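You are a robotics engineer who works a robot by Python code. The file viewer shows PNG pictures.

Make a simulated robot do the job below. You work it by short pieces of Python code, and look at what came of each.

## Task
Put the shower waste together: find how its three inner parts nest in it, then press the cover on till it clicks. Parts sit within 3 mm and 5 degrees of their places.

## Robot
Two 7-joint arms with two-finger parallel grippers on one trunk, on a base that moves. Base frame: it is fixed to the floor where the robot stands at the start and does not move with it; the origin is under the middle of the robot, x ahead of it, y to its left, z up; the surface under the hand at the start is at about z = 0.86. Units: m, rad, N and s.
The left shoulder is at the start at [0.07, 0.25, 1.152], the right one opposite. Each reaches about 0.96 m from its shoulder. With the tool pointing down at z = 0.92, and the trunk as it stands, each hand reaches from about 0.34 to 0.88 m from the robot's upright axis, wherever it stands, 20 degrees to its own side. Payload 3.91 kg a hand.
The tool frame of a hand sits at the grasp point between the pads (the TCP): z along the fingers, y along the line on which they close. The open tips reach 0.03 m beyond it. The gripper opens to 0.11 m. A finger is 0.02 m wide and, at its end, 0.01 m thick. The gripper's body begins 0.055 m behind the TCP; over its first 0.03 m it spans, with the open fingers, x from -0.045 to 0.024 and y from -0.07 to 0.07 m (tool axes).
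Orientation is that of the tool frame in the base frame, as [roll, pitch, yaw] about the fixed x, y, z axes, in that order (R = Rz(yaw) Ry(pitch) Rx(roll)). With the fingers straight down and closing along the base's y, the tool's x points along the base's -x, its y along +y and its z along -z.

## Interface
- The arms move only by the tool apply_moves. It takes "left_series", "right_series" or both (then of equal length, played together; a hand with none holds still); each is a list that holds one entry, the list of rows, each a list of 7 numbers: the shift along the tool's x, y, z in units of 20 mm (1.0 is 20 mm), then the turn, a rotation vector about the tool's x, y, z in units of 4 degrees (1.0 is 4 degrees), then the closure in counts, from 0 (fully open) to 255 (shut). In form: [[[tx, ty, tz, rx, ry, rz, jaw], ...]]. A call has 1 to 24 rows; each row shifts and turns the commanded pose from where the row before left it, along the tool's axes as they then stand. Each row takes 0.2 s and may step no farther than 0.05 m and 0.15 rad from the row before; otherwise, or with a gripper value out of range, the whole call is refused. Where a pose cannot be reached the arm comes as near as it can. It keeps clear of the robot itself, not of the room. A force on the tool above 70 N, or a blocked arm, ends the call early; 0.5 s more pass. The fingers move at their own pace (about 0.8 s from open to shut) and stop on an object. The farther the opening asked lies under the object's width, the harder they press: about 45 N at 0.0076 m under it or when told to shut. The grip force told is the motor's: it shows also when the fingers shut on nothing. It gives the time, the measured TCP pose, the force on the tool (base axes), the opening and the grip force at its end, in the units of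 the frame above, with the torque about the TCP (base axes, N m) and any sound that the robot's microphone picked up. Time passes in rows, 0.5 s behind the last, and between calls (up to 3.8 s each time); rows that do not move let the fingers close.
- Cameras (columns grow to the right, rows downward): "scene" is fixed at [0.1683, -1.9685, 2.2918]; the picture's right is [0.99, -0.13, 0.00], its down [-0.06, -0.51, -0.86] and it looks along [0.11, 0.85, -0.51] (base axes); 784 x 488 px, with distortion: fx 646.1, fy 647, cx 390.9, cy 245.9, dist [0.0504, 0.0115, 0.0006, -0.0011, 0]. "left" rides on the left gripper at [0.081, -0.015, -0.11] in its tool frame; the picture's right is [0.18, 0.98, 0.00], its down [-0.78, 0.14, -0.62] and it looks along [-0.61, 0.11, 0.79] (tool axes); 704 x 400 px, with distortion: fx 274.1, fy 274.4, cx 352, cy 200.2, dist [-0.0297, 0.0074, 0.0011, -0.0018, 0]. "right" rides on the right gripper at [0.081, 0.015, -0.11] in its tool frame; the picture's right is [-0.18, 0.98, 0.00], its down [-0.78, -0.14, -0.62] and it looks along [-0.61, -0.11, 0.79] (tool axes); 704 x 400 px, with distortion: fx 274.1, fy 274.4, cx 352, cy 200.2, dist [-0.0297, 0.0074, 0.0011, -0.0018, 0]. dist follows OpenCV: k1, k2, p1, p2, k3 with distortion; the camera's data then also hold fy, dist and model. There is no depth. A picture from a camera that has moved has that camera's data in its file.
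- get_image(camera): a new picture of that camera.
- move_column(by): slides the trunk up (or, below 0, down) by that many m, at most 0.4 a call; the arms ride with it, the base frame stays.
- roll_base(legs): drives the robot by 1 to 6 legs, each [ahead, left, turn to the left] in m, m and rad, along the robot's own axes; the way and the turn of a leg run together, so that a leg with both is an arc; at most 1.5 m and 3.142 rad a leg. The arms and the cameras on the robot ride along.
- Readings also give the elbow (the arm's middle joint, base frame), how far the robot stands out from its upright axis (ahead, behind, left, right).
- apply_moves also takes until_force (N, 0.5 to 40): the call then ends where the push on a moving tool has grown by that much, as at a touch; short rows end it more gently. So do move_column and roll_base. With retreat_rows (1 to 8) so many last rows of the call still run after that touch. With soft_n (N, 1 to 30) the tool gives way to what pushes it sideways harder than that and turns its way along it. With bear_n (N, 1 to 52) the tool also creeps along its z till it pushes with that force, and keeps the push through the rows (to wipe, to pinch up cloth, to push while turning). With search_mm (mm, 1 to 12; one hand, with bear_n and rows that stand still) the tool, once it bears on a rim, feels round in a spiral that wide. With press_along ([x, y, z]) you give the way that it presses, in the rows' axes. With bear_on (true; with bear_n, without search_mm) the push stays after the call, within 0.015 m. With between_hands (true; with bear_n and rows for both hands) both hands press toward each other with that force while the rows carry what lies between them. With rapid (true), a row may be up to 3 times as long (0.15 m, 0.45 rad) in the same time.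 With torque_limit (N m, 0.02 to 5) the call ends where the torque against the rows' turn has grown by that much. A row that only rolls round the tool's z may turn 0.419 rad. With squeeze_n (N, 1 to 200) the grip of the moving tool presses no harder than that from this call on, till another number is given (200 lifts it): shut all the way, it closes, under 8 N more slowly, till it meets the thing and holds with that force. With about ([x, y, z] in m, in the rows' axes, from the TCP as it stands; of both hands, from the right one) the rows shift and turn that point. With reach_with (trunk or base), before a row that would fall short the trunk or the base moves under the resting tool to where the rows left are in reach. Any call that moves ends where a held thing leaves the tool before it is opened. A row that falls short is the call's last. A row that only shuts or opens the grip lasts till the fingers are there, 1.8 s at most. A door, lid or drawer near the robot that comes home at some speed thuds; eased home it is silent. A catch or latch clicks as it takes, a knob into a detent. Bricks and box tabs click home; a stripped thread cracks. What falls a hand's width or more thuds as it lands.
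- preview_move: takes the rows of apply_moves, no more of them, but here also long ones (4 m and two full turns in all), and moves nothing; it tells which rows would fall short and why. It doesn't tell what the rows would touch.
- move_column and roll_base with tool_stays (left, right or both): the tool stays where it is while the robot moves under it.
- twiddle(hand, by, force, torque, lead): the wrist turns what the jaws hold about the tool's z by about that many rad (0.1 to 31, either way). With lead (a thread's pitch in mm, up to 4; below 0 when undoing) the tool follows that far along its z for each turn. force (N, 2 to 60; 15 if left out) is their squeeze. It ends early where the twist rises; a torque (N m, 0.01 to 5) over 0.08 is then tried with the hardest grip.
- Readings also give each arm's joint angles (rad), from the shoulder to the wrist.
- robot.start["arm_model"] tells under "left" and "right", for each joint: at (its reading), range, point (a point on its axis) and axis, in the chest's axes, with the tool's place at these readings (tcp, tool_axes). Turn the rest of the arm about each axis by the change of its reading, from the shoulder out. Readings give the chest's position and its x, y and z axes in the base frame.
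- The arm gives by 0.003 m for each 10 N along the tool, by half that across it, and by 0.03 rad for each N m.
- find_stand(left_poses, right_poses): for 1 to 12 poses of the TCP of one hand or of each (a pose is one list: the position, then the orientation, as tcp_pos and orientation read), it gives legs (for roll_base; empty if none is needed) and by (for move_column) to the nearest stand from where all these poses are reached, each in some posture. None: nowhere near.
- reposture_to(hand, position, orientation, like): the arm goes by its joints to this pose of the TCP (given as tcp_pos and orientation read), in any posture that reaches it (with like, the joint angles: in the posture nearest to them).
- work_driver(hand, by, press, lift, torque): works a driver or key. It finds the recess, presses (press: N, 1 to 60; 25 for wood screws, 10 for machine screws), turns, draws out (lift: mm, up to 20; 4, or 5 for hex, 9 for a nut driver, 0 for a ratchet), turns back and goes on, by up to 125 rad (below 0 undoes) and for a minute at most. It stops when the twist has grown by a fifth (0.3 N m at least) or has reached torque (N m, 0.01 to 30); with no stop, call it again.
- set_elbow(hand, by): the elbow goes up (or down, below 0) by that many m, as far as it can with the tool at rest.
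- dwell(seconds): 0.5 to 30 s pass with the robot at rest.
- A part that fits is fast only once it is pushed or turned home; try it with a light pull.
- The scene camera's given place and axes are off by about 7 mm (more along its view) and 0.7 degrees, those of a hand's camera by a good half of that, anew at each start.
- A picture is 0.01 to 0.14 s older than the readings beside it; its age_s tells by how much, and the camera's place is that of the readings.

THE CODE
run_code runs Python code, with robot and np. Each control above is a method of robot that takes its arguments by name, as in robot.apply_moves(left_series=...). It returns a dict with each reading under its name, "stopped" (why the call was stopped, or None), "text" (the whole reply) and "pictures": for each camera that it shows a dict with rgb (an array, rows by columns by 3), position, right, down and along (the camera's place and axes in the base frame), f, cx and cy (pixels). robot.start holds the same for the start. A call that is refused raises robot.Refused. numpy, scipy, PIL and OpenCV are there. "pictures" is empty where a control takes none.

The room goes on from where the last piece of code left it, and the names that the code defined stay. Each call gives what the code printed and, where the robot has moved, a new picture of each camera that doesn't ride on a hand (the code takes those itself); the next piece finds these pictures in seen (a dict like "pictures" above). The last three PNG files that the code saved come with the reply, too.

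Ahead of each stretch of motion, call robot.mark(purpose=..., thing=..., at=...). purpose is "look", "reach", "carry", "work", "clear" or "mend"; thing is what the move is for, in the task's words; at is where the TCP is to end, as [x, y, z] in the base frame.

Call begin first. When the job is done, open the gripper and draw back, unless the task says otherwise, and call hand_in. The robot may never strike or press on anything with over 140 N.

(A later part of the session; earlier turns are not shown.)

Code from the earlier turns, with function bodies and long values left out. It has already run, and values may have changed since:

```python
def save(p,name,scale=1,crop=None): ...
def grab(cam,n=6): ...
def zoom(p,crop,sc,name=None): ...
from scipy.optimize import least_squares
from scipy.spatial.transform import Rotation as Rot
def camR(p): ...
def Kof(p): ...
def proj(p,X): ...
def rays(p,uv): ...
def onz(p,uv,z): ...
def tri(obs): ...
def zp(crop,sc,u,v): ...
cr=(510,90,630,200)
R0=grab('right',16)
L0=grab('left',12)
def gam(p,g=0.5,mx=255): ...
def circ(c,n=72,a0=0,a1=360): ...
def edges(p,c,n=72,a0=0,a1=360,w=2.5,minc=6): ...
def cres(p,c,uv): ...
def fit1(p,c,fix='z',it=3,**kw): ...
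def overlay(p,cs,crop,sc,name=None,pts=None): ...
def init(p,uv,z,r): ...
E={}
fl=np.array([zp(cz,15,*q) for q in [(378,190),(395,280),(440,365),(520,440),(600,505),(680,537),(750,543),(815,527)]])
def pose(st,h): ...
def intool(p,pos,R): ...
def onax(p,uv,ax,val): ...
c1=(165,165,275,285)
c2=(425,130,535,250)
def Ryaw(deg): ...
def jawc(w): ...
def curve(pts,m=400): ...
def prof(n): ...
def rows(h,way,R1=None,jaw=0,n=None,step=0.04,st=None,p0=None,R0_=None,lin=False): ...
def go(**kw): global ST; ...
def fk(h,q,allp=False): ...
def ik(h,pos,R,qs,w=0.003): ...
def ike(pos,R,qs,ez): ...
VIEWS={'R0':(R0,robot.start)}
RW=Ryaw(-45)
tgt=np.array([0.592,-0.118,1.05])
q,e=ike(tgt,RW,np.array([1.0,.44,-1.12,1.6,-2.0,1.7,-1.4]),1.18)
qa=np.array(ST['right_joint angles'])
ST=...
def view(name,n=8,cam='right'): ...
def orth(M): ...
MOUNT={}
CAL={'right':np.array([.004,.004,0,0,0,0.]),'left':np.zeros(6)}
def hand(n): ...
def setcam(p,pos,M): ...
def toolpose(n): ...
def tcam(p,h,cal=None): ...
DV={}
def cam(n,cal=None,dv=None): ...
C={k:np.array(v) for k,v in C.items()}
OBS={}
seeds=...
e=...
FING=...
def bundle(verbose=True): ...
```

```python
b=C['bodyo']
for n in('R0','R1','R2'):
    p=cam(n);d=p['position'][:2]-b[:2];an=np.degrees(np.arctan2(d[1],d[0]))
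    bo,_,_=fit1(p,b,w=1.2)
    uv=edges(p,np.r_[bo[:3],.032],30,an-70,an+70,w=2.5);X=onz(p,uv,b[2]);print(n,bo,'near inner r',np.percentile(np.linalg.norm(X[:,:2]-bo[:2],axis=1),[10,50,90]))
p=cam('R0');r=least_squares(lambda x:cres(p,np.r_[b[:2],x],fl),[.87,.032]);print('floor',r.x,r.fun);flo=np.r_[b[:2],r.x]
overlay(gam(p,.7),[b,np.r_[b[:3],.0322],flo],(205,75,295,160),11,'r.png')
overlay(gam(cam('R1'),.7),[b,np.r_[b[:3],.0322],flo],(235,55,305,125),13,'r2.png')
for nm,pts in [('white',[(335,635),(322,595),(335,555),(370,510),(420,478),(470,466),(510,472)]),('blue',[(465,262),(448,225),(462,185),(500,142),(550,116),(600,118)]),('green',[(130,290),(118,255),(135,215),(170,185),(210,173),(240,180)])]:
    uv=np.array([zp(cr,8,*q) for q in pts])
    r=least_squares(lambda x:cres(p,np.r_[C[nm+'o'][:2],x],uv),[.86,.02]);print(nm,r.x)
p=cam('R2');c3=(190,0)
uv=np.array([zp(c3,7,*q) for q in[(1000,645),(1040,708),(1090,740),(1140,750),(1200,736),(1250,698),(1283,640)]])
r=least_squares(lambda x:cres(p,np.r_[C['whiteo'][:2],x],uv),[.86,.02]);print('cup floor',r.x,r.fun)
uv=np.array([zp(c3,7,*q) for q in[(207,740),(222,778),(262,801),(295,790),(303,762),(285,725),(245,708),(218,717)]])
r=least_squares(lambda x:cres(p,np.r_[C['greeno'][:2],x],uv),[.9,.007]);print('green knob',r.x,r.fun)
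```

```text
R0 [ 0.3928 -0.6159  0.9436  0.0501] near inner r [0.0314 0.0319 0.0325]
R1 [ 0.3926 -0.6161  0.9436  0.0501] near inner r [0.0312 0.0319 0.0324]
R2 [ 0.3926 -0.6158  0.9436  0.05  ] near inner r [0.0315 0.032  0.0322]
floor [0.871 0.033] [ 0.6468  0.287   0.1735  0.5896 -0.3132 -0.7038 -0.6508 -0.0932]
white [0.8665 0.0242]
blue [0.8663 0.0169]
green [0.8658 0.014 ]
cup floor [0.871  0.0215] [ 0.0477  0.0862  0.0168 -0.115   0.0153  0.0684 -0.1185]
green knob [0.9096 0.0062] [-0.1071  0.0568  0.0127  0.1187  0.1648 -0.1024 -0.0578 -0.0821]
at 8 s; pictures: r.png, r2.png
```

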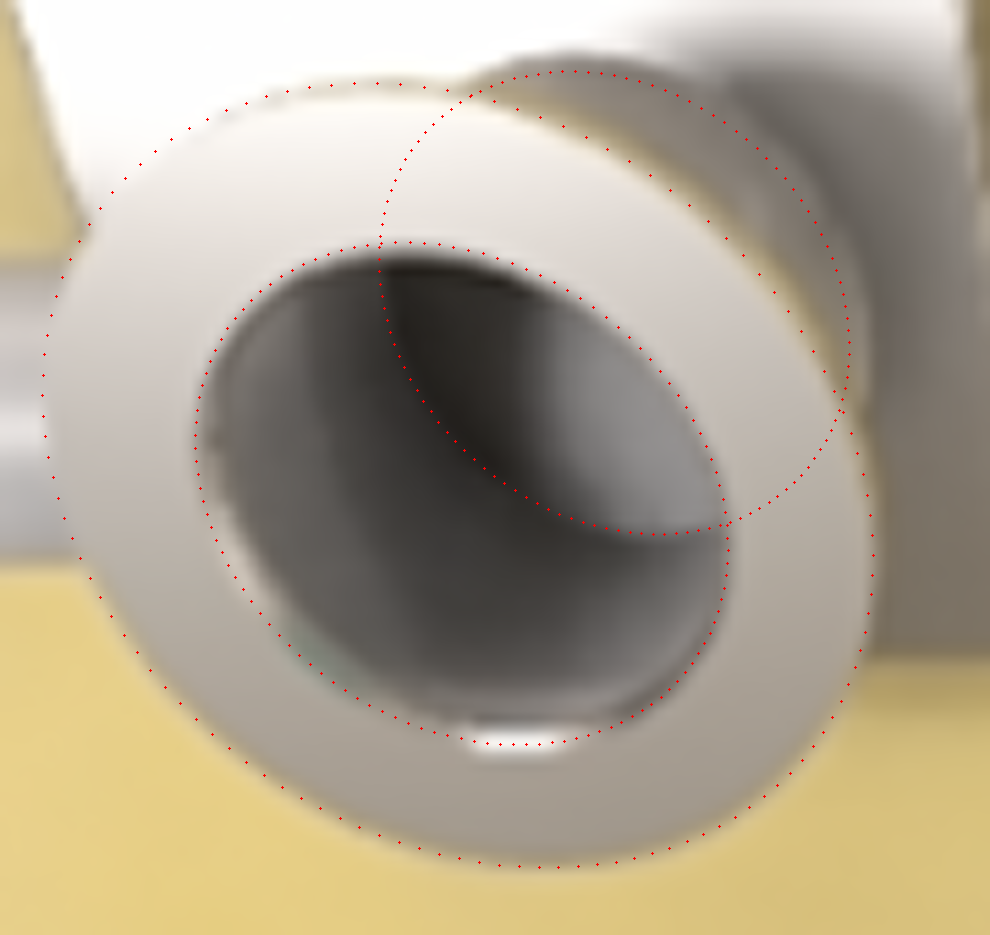

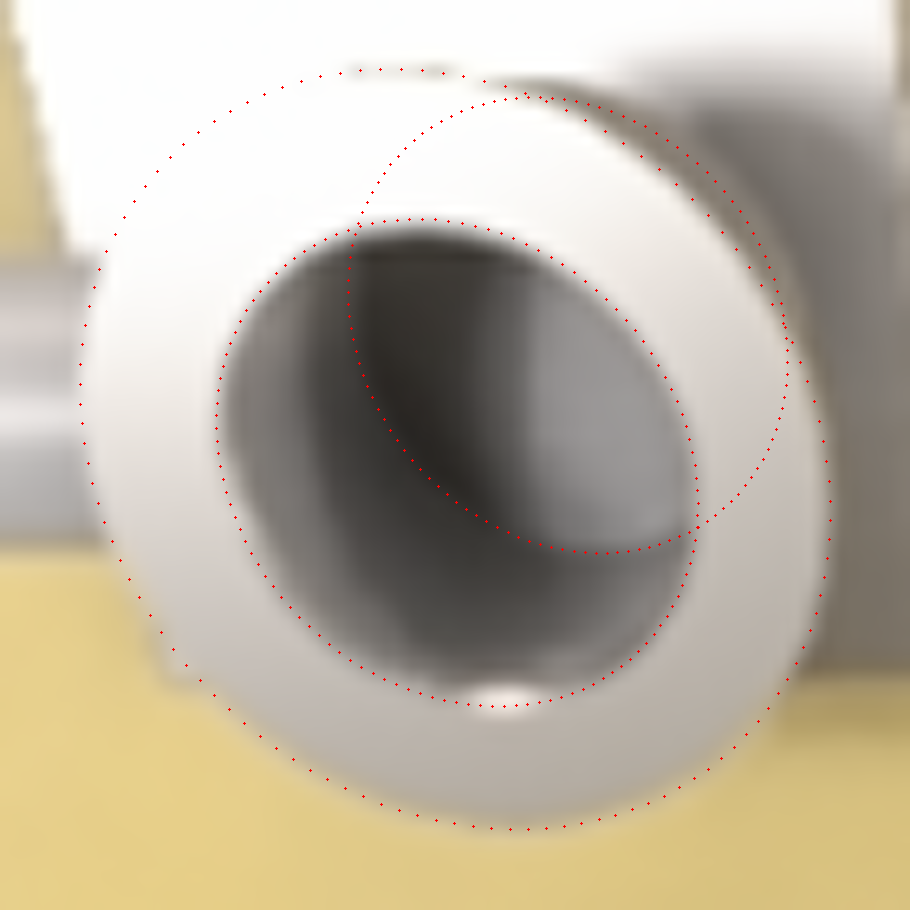

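```python
def cur(n):
    t,R=toolpose(n);p,R2_=pose(VIEWS[n][1],'right');return t,R
w=C['whiteo'];t,R=cur('R2');print(t,pose(ST,'right')[0])
tg=np.array([w[0],w[1],0.931])
robot.mark(purpose='reach',thing='white cup (first inner part)',at=tg.tolist())
go(right_series=rows('right',[(w[0],w[1],1.0),tg],RW,255,n=11,p0=t,R0_=R))
view('R3');print(cur('R3'))
overlay(cam('R3'),C.values(),(250,120,450,290),6,'r2.png');
```

```text
[ 0.5923 -0.1189  1.0499] [ 0.593  -0.1179  1.049 ]
stopped: None
clock: 10.1
right_tcp_pos: [0.5885, -0.1022, 0.9304]
right_orientation: [3.137, 0.002, 2.365]
right_wrist_force: [0.2, -0.1, -0.1]
right_moment: [-0.01, -0.02, -0.01]
right_gripper_width: 0.0
right_finger_force: 34.8
right_joint angles: [1.0, 0.464, -1.306, 1.567, -2.082, 1.552, -1.325]
right_elbow: [0.3829, -0.4132, 1.1392]
right joints allow a turn about the tool's z of: [4.887, -1.745]
robot x, y, heading: [0.0011, -0.0003, 0.004]
chest position: [0.0062, -0.0008, 1.3321]
R3 cam in tool [ 0.08    0.0149 -0.111 ]
(array([ 0.5886, -0.1031,  0.9307]), array([[-0.7108,  0.7034,  0.0018],
       [ 0.7034,  0.7108,  0.0021],
       [ 0.0001,  0.0028, -1.    ]]))
at 10 s; pictures: scene, r.png, r2.png
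```

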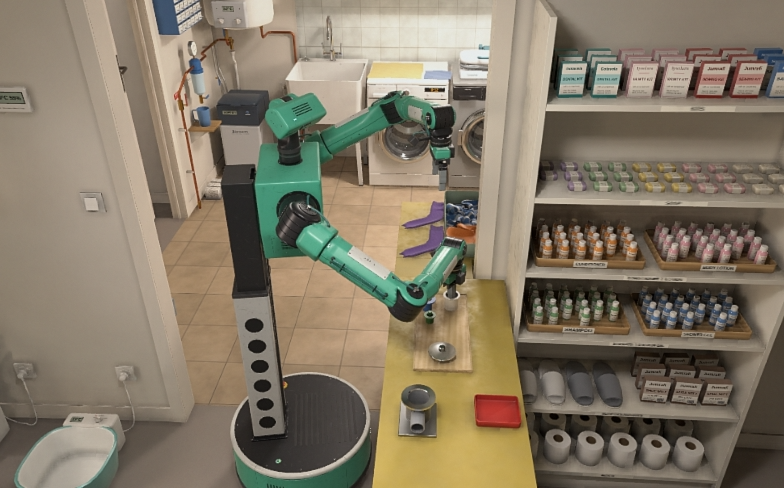

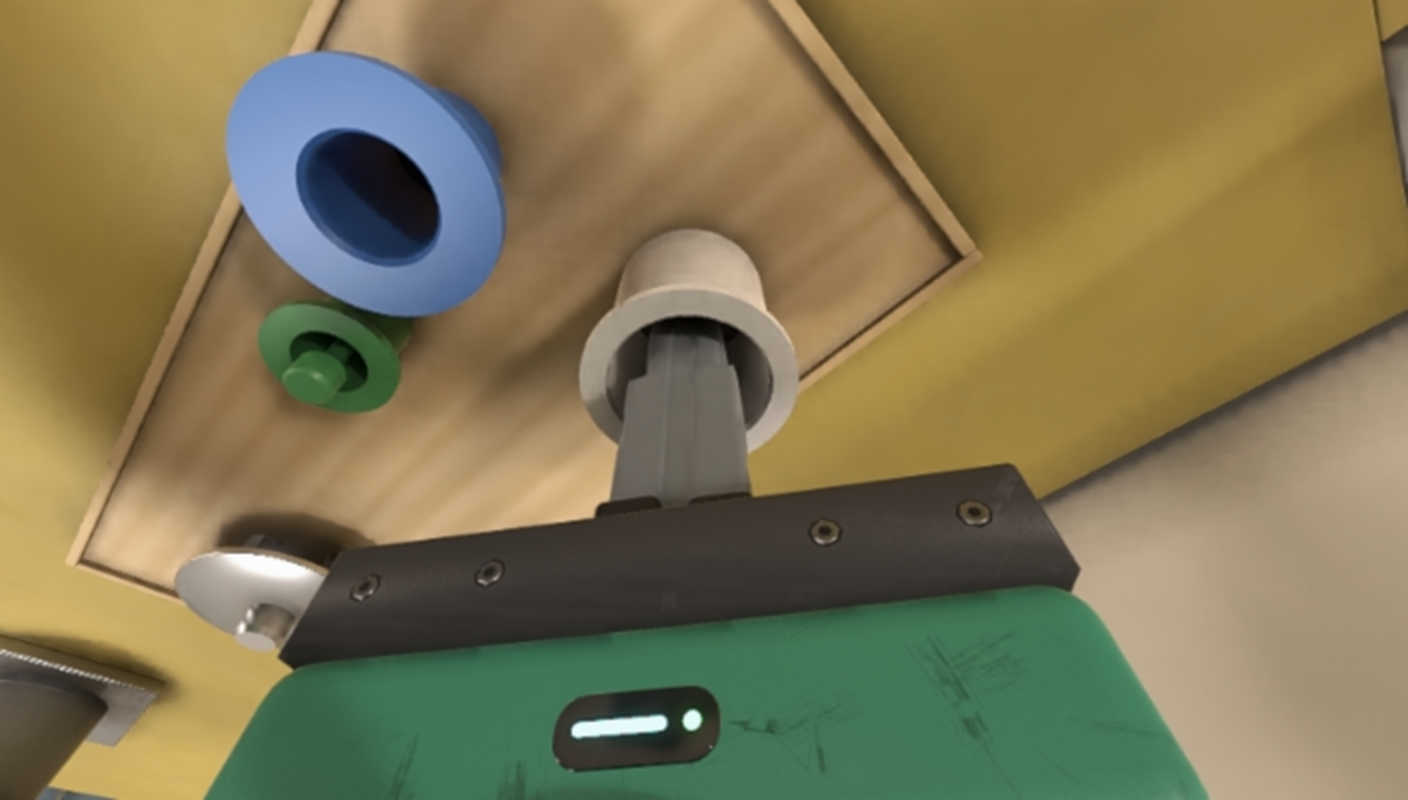

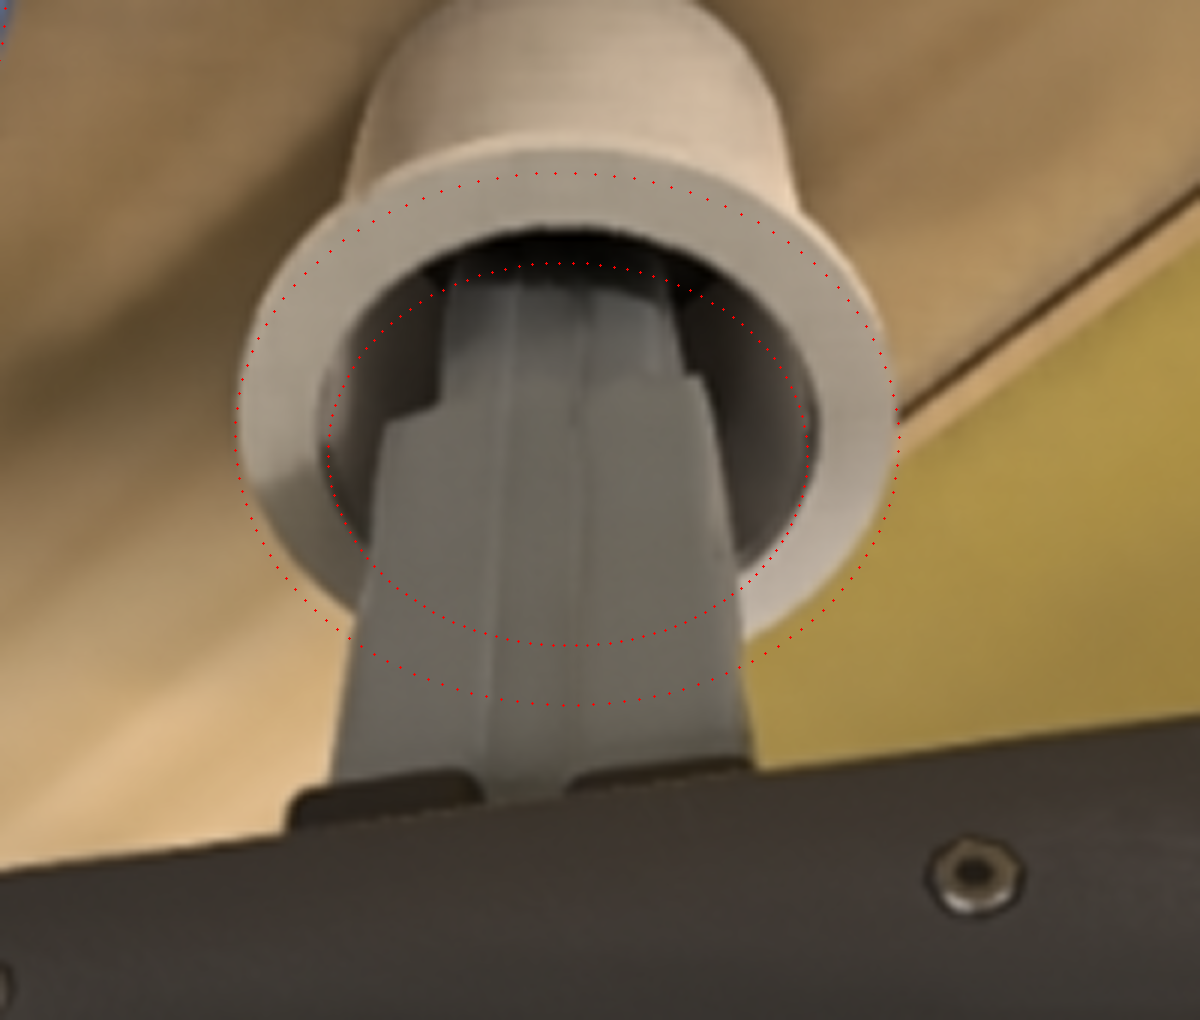

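```python
p=cam('R3')
def maskf(uv,box):return uv[~((uv[:,0]>box[0])&(uv[:,0]<box[2])&(uv[:,1]>box[1])&(uv[:,1]<box[3]))]
for k in('whiteo','blueo','bluei','greeno'):
    c0=C[k].copy();c0[:2]+=[-.002,.002]
    cc,uv,e=fit1(p,c0,w=4);cc,uv,e=fit1(p,cc,w=1.5,it=2);print(k,cc,cc-C[k],len(uv),e);E[k]=cc
overlay(p,[E[k] for k in('whiteo','blueo','bluei','greeno')],(100,10,420,240),5,'r2.png')
zoom(gam(p,.7),(75,240,195,340),9,'c.png');
print(fk('right',ST['right_joint angles'])[0],fk('right',VIEWS['R2'][1]['right_joint angles'])[0])
```

```text
whiteo [ 0.5893 -0.1037  0.9211  0.0301] [-0.0019  0.0029  0.     -0.0004] 53 0.4685830680908577
blueo [ 0.5015 -0.1064  0.9135  0.03  ] [-0.0008  0.0027  0.     -0.0003] 70 0.10091663824109828
bluei [ 0.5014 -0.1065  0.9135  0.0159] [-0.0008  0.0026  0.      0.0004] 72 0.10450515665315524
greeno [ 0.4988 -0.1772  0.895   0.0209] [-0.0011  0.0028  0.     -0.0002] 63 0.08849749100134688
[ 0.5872 -0.1029  0.9343] [ 0.5893 -0.118   1.0538]
at 10 s; pictures: r2.png, c.png
```

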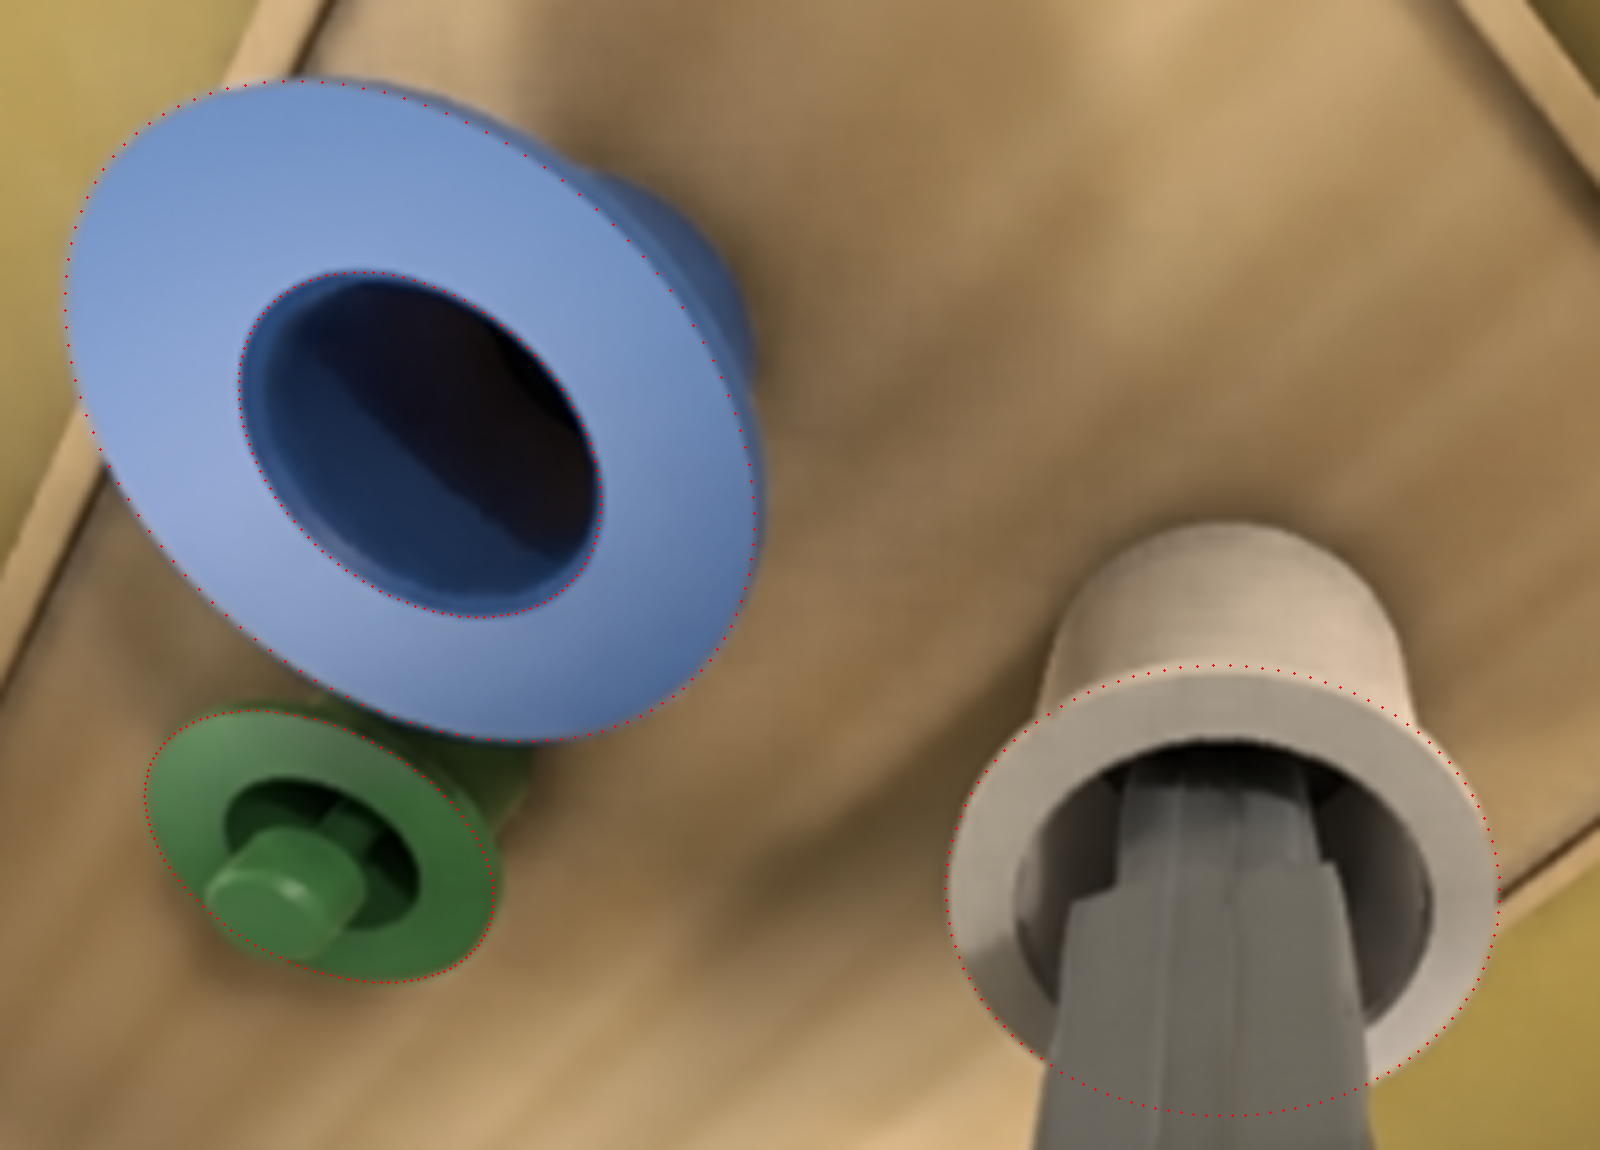

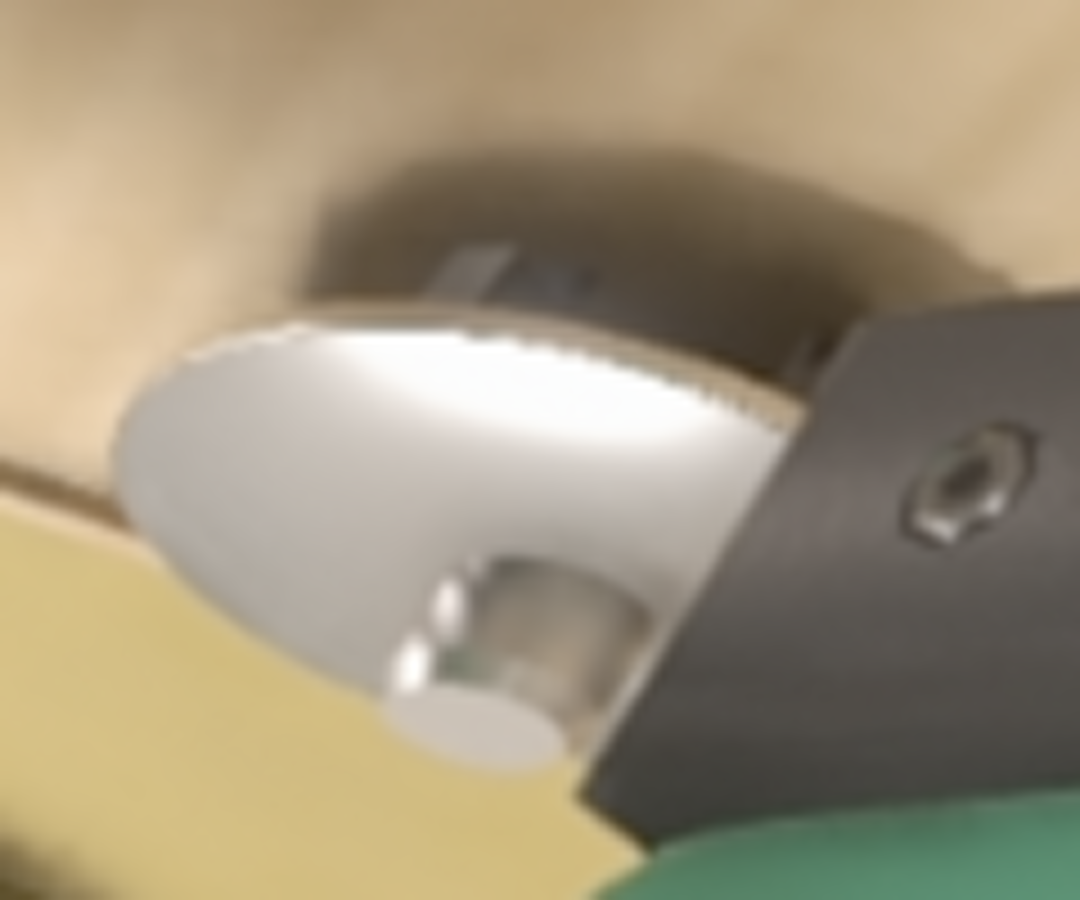

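```python
for k in('blueo','bluei','greeno'):OBS[(k,'R3')]=edges(p,E[k],w=1.2)
JW=jawc(.0235)
go(right_series=[[0,0,0,0,0,0,jawc(.014)],[0,0,0,0,0,0,JW],[0,0,0,0,0,0,JW]])
view('R4');zoom(R4,(250,100,450,290),6,'r2.png');
```

```text
stopped: None
clock: 11.4
right_tcp_pos: [0.5912, -0.104, 0.9306]
right_orientation: [3.14, 0.0, 2.361]
right_wrist_force: [0.0, -0.1, -0.3]
right_mean force: [0.03, -0.3, -0.31]
right_moment: [-0.01, -0.02, 0.04]
right_gripper_width: 0.0211
right_finger_force: 0.0
right_joint angles: [1.0, 0.466, -1.306, 1.564, -2.079, 1.552, -1.328]
right_elbow: [0.3829, -0.4132, 1.1392]
right joints allow a turn about the tool's z of: [4.887, -1.745]
robot x, y, heading: [0.0011, -0.0003, 0.004]
chest position: [0.0063, -0.0008, 1.3321]
R4 cam in tool [ 0.0798  0.0146 -0.1109]
at 11 s; pictures: scene, r.png, r2.png
```

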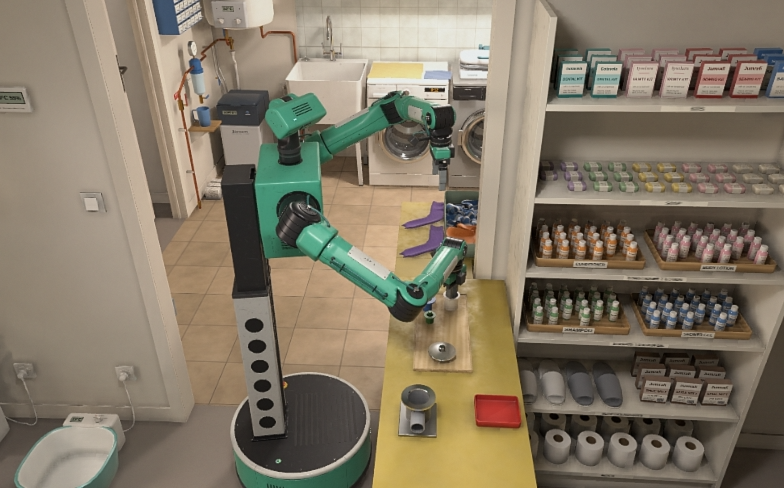

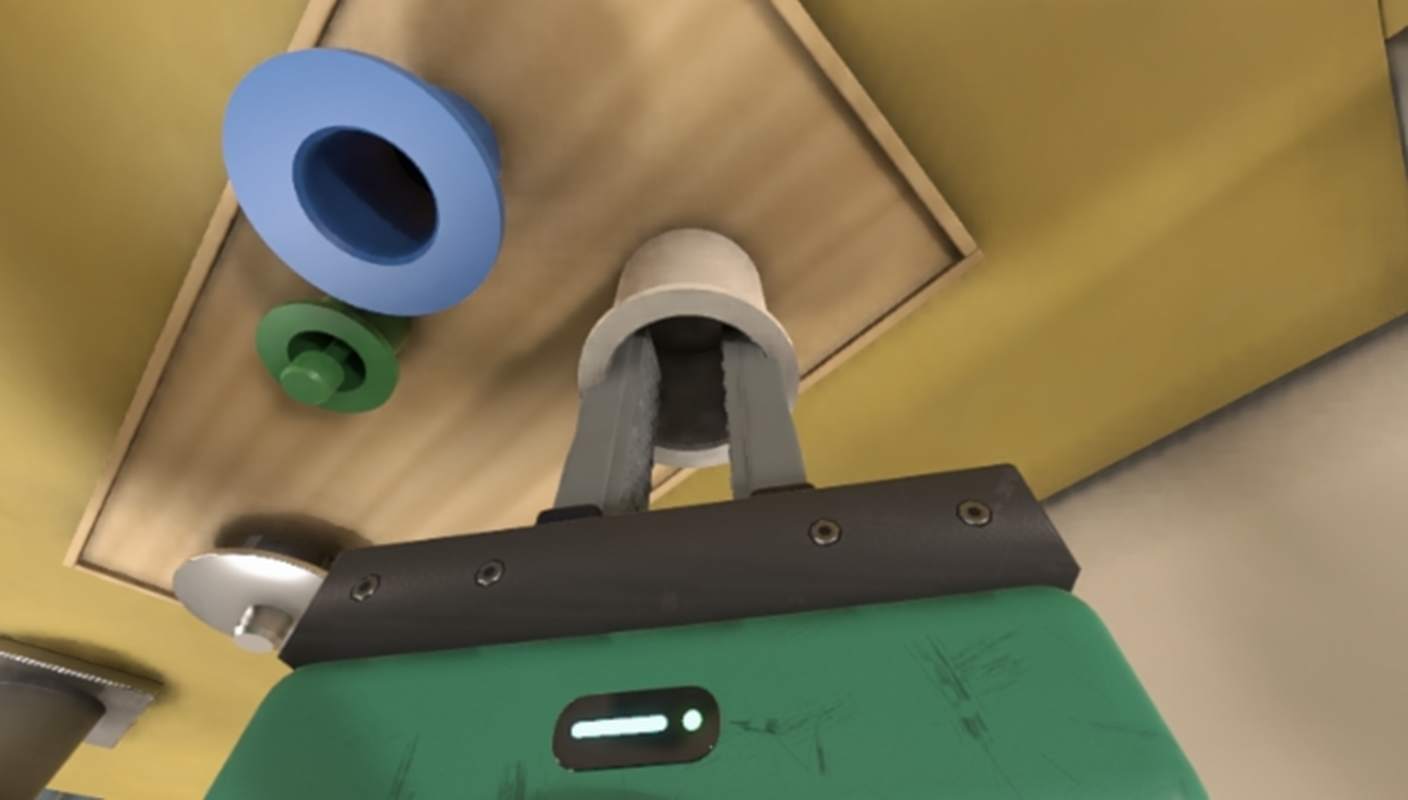

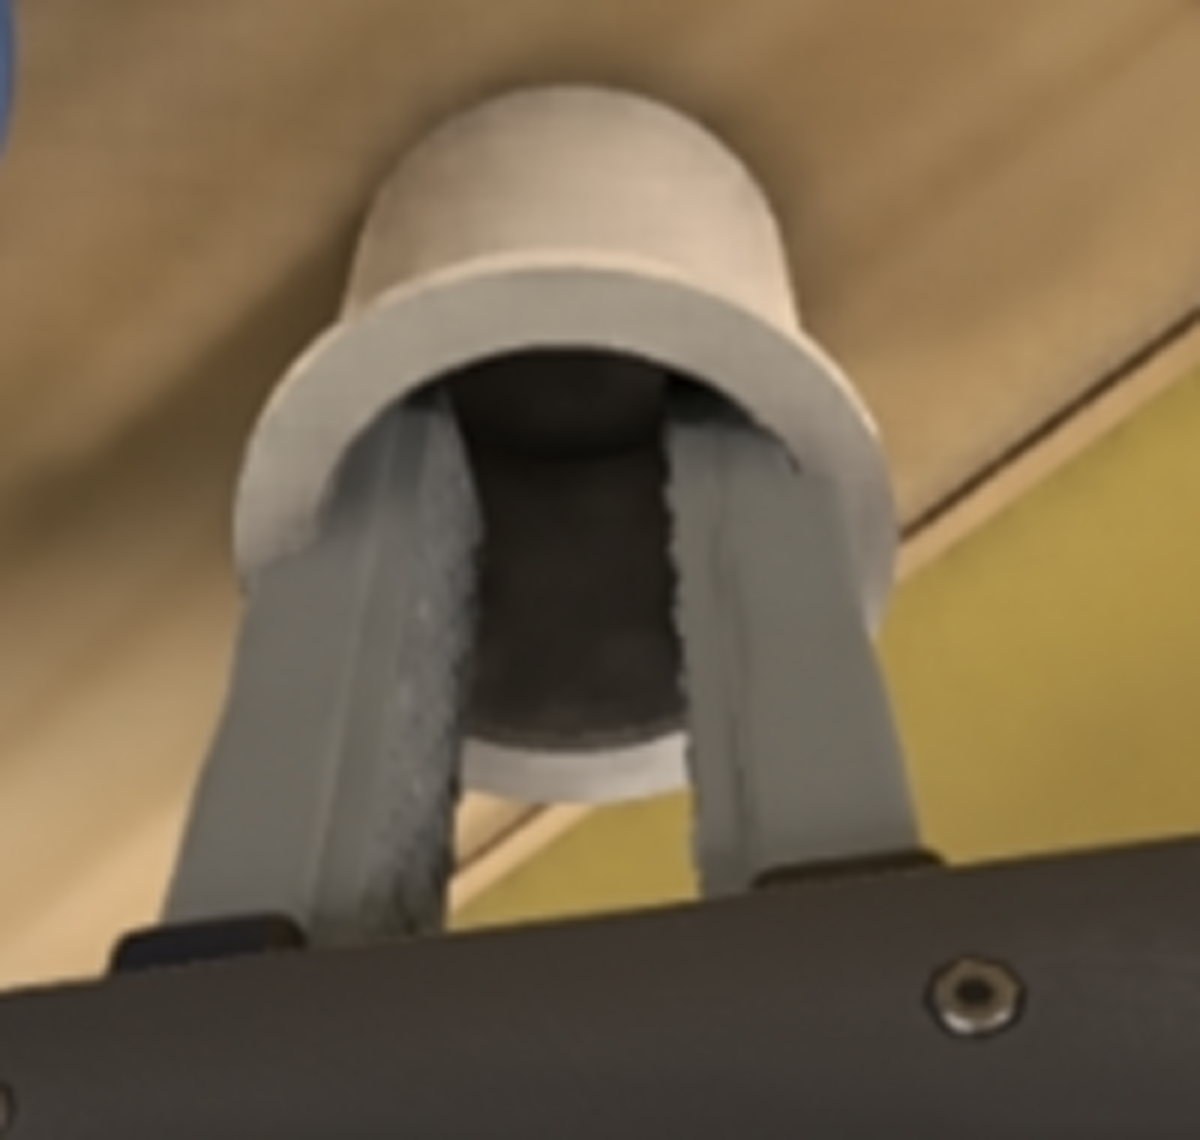

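```python
def integ(p,R,rs):
    p=np.array(p,float)
    for r in rs:
        p=p+R@(np.array(r[:3])*.02);R=R@Rot.from_rotvec(np.radians(np.array(r[3:6])*4)).as_matrix()
    return p,R
t,R=cur('R2');CMD=list(integ(tgt,RW,rows('right',[(w[0],w[1],1.0),tg],RW,255,n=11,p0=t,R0_=R)));print(CMD,Rot.from_matrix(CMD[1]).as_euler('xyz'))
def mk(way,R1=None,jaw=0,**kw):return rows('right',way,R1,jaw,p0=CMD[0],R0_=CMD[1],**kw)
def run(rs,**kw):
    go(right_series=rs,**kw);CMD[:]=integ(*CMD,rs)
    p,R=pose(ST,'right');print('cmd',CMD[0],'err',p-CMD[0],Rot.from_matrix(R@CMD[1].T).as_rotvec())
b=C['bodyo'];JW=jawc(.0267)
rr=mk([(CMD[0][0],CMD[0][1],1.05),(0.45,-0.46,1.06),(b[0],b[1],1.032)],RW,JW,n=20)
pv=robot.preview_move(right_series=[rr])['text'];print(pv)
run([[0,0,0,0,0,0,JW]])
if ST['right_gripper_width']<0.0235 and 'every row' in pv:
    robot.mark(purpose='carry',thing='white cup (first inner part)',at=[float(b[0]),float(b[1]),0.938])
    run(rr)
view('R5');
```

```text
[array([ 0.5914, -0.1059,  0.9311]), array([[-0.709 ,  0.7052,  0.0047],
       [ 0.7052,  0.709 , -0.0018],
       [-0.0046,  0.002 , -1.    ]])] [3.1396 0.0046 2.3589]
every row is in reach
stopped: None
clock: 16.6
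right_tcp_pos: [0.5914, -0.1036, 0.9305]
right_orientation: [3.14, -0.001, 2.361]
right_wrist_force: [1.2, 0.8, -1.6]
right_mean force: [-0.01, -0.07, -0.19]
right_moment: [0.0, 0.03, -0.02]
right_gripper_width: 0.0216
right_finger_force: 0.0
right_joint angles: [1.002, 0.464, -1.306, 1.562, -2.079, 1.552, -1.33]
right_elbow: [0.3829, -0.4132, 1.1392]
right joints allow a turn about the tool's z of: [4.887, -1.745]
robot x, y, heading: [0.0011, -0.0003, 0.004]
chest position: [0.0062, -0.0008, 1.3321]
cmd [ 0.5914 -0.1059  0.9311] err [-0.      0.0023 -0.0006] [0.0036 0.0042 0.0021]
stopped: None
clock: 21.0
right_tcp_pos: [0.3942, -0.6178, 1.0318]
right_orientation: [3.139, -0.003, 2.357]
right_wrist_force: [0.0, -0.4, 0.5]
right_moment: [-0.01, 0.05, 0.02]
right_gripper_width: 0.022
right_finger_force: 0.1
right_joint angles: [0.764, 1.712, -1.15, 1.845, -1.574, 1.176, -2.201]
right_elbow: [0.0507, -0.6477, 1.3654]
right joints allow a turn about the tool's z of: [5.061, -0.698]
robot x, y, heading: [0.0011, -0.0003, 0.004]
chest position: [0.0042, -0.0036, 1.3329]
cmd [ 0.3927 -0.616   1.032 ] err [ 0.0015 -0.0018 -0.0002] [0.004  0.0003 0.0008]
R5 cam in tool [ 0.0807  0.0146 -0.1107]
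at 21 s; pictures: scene, r.png
```

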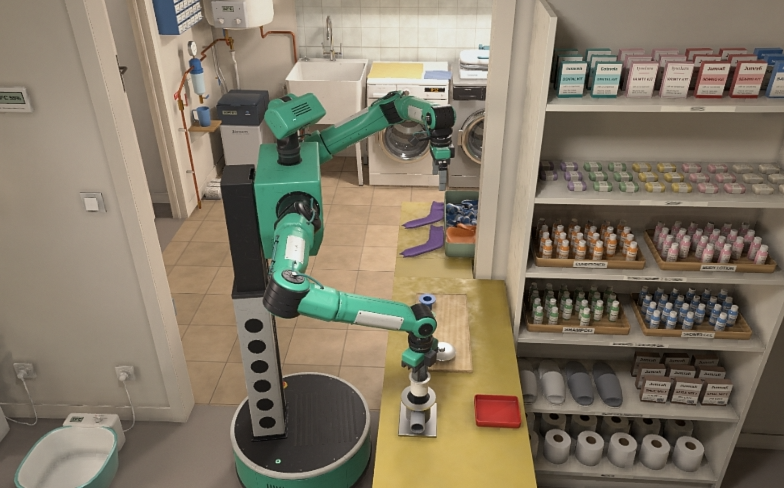

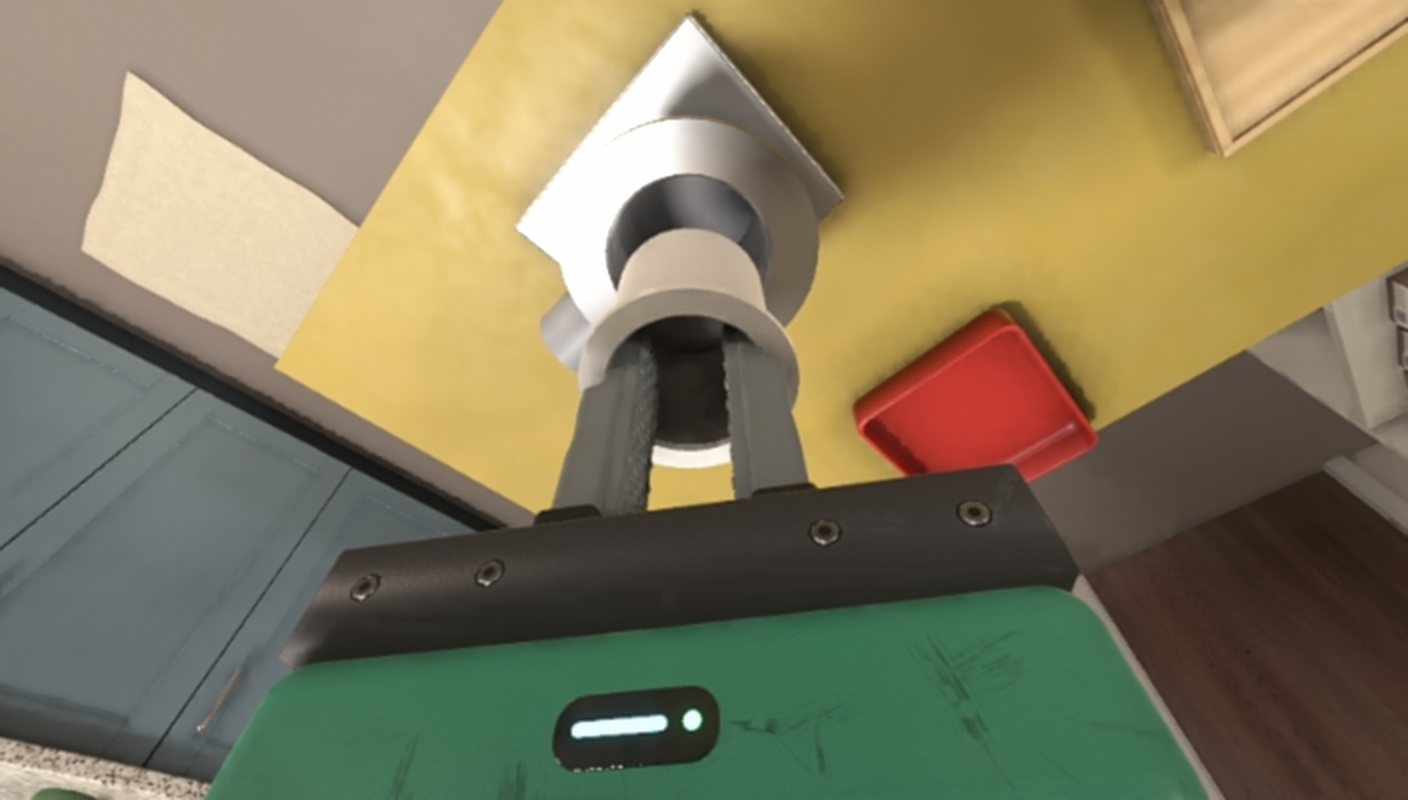

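```python
def fitarcs(p,c,arcs,fix='z',w=(3,1.5,1.2),minc=6):
    c=np.array(c,float); idx={'z':[0,1,3],'r':[0,1,2],'zr':[0,1],'xy':[2,3],'xyr':[2]}[fix]
    for ww in w:
        uv=np.vstack([e for e in (edges(p,c,max(4,int((a1-a0)/3)),a0,a1,ww,minc) for a0,a1 in arcs) if len(e)])
        def f(x):
            cc=c.copy();cc[idx]=x;return cres(p,cc,uv)
        r=least_squares(f,c[idx],loss='soft_l1',f_scale=0.2,x_scale=1e-3); c[idx]=r.x
    return c,uv,round(float(np.median(np.abs(r.fun))),2)
p=cam('R5');t,R=cur('R5');print(t)
# angles: 135 deg = camera side
co,uv1,e=fitarcs(p,[t[0],t[1],t[2]-.0105,.030],[(50,65),(205,222),(302,328)],'r');print('cup outer',co,co[:3]-t,e)
ci,uv2,e=fitarcs(p,[t[0],t[1],co[2],.023],[(95,175),(297,333)]);print('cup inner',ci,ci[:3]-t,e)
cb,uv3,e=fitarcs(p,[t[0],t[1],co[2]-.0546,.0242],[(65,205)]);print('cup bottom',cb,cb[:3]-t,e)
bi,uv4,e=fitarcs(p,np.r_[b[:3],.0325],[(60,215)]);print('bore',bi,bi[:3]-t,e)
bo,uv5,e=fitarcs(p,b,[(5,60),(230,255)]);print('flange',bo,bo[:3]-t,e)
bo2,uv5,e=fitarcs(p,b,[(5,60),(110,160),(230,255)]);print('flange',bo2,bo2[:3]-t,e)
overlay(p,[co,ci,cb,bi,bo],(260,45,430,245),6,'r2.png');
```

```text
[ 0.3938 -0.6186  1.032 ]
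cup outer [ 0.3943 -0.6194  1.0231  0.03  ] [ 0.0005 -0.0008 -0.009 ] 0.09
cup inner [ 0.3945 -0.6194  1.0231  0.0228] [ 0.0007 -0.0008 -0.009 ] 0.09
cup bottom [ 0.3944 -0.6201  0.9685  0.0253] [ 0.0006 -0.0015 -0.0636] 0.09
bore [ 0.3924 -0.6175  0.9436  0.0324] [-0.0014  0.001  -0.0885] 0.11
flange [ 0.3915 -0.6174  0.9436  0.0498] [-0.0023  0.0011 -0.0885] 0.07
flange [ 0.3918 -0.6176  0.9436  0.0497] [-0.002   0.0009 -0.0885] 0.12
at 21 s; pictures: r2.png
```

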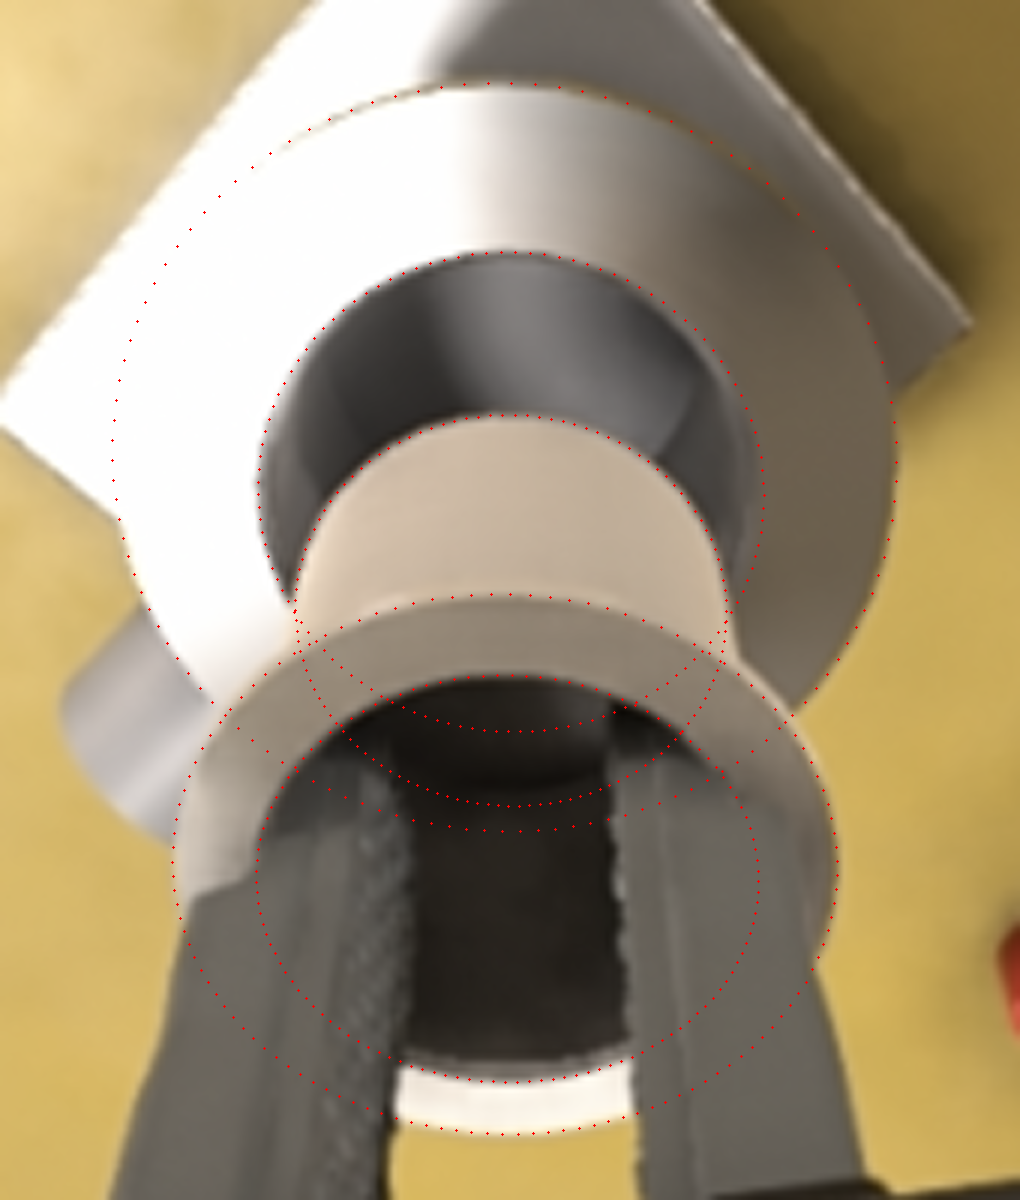

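```python
d=np.array([-.0017,.0012,0]);tg=CMD[0]+d;tg[2]=.961
run(mk([tg+[0,0,.035],tg],RW,JW,n=6))
view('R6');p=cam('R6');t,R=cur('R6');print(t)
co,uv1,e=fitarcs(p,[t[0],t[1],t[2]-.009,.030],[(50,65),(205,222),(302,328)],'r');print('cup outer',co,co[:3]-t,e)
bo,uv5,e=fitarcs(p,np.r_[t[:2],b[2],.0498],[(20,70),(200,245),(305,325)],'r');print('flange',bo,bo[:3]-t,e)
bi,uv4,e=fitarcs(p,np.r_[bo[:3],.0325],[(70,200)]);print('bore',bi,bi[:3]-t,e)
overlay(p,[co,bi,bo],(240,90,450,270),6,'r2.png');
```

```text
stopped: None
clock: 23.1
right_tcp_pos: [0.3914, -0.6159, 0.9631]
right_orientation: [3.141, -0.003, 2.357]
right_wrist_force: [0.0, 0.2, -1.0]
right_moment: [0.01, 0.03, 0.04]
right_gripper_width: 0.022
right_finger_force: 0.0
right_joint angles: [0.686, 1.637, -1.216, 1.787, -1.641, 1.04, -2.176]
right_elbow: [0.072, -0.6493, 1.3414]
right joints allow a turn about the tool's z of: [5.061, -0.698]
robot x, y, heading: [0.0011, -0.0003, 0.004]
chest position: [0.0043, -0.0036, 1.3329]
cmd [ 0.391  -0.6148  0.961 ] err [ 0.0004 -0.0011  0.0021] [0.0025 0.0017 0.0008]
R6 cam in tool [ 0.0812  0.0146 -0.1092]
[ 0.391  -0.616   0.9619]
cup outer [ 0.3915 -0.6166  0.9532  0.03  ] [ 0.0005 -0.0006 -0.0087] 0.13
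flange [ 0.3926 -0.6163  0.9421  0.0498] [ 0.0015 -0.0003 -0.0198] 0.09
bore [ 0.3921 -0.6166  0.9421  0.0316] [ 0.001  -0.0006 -0.0198] 0.1
at 23 s; pictures: scene, r.png, r2.png
```

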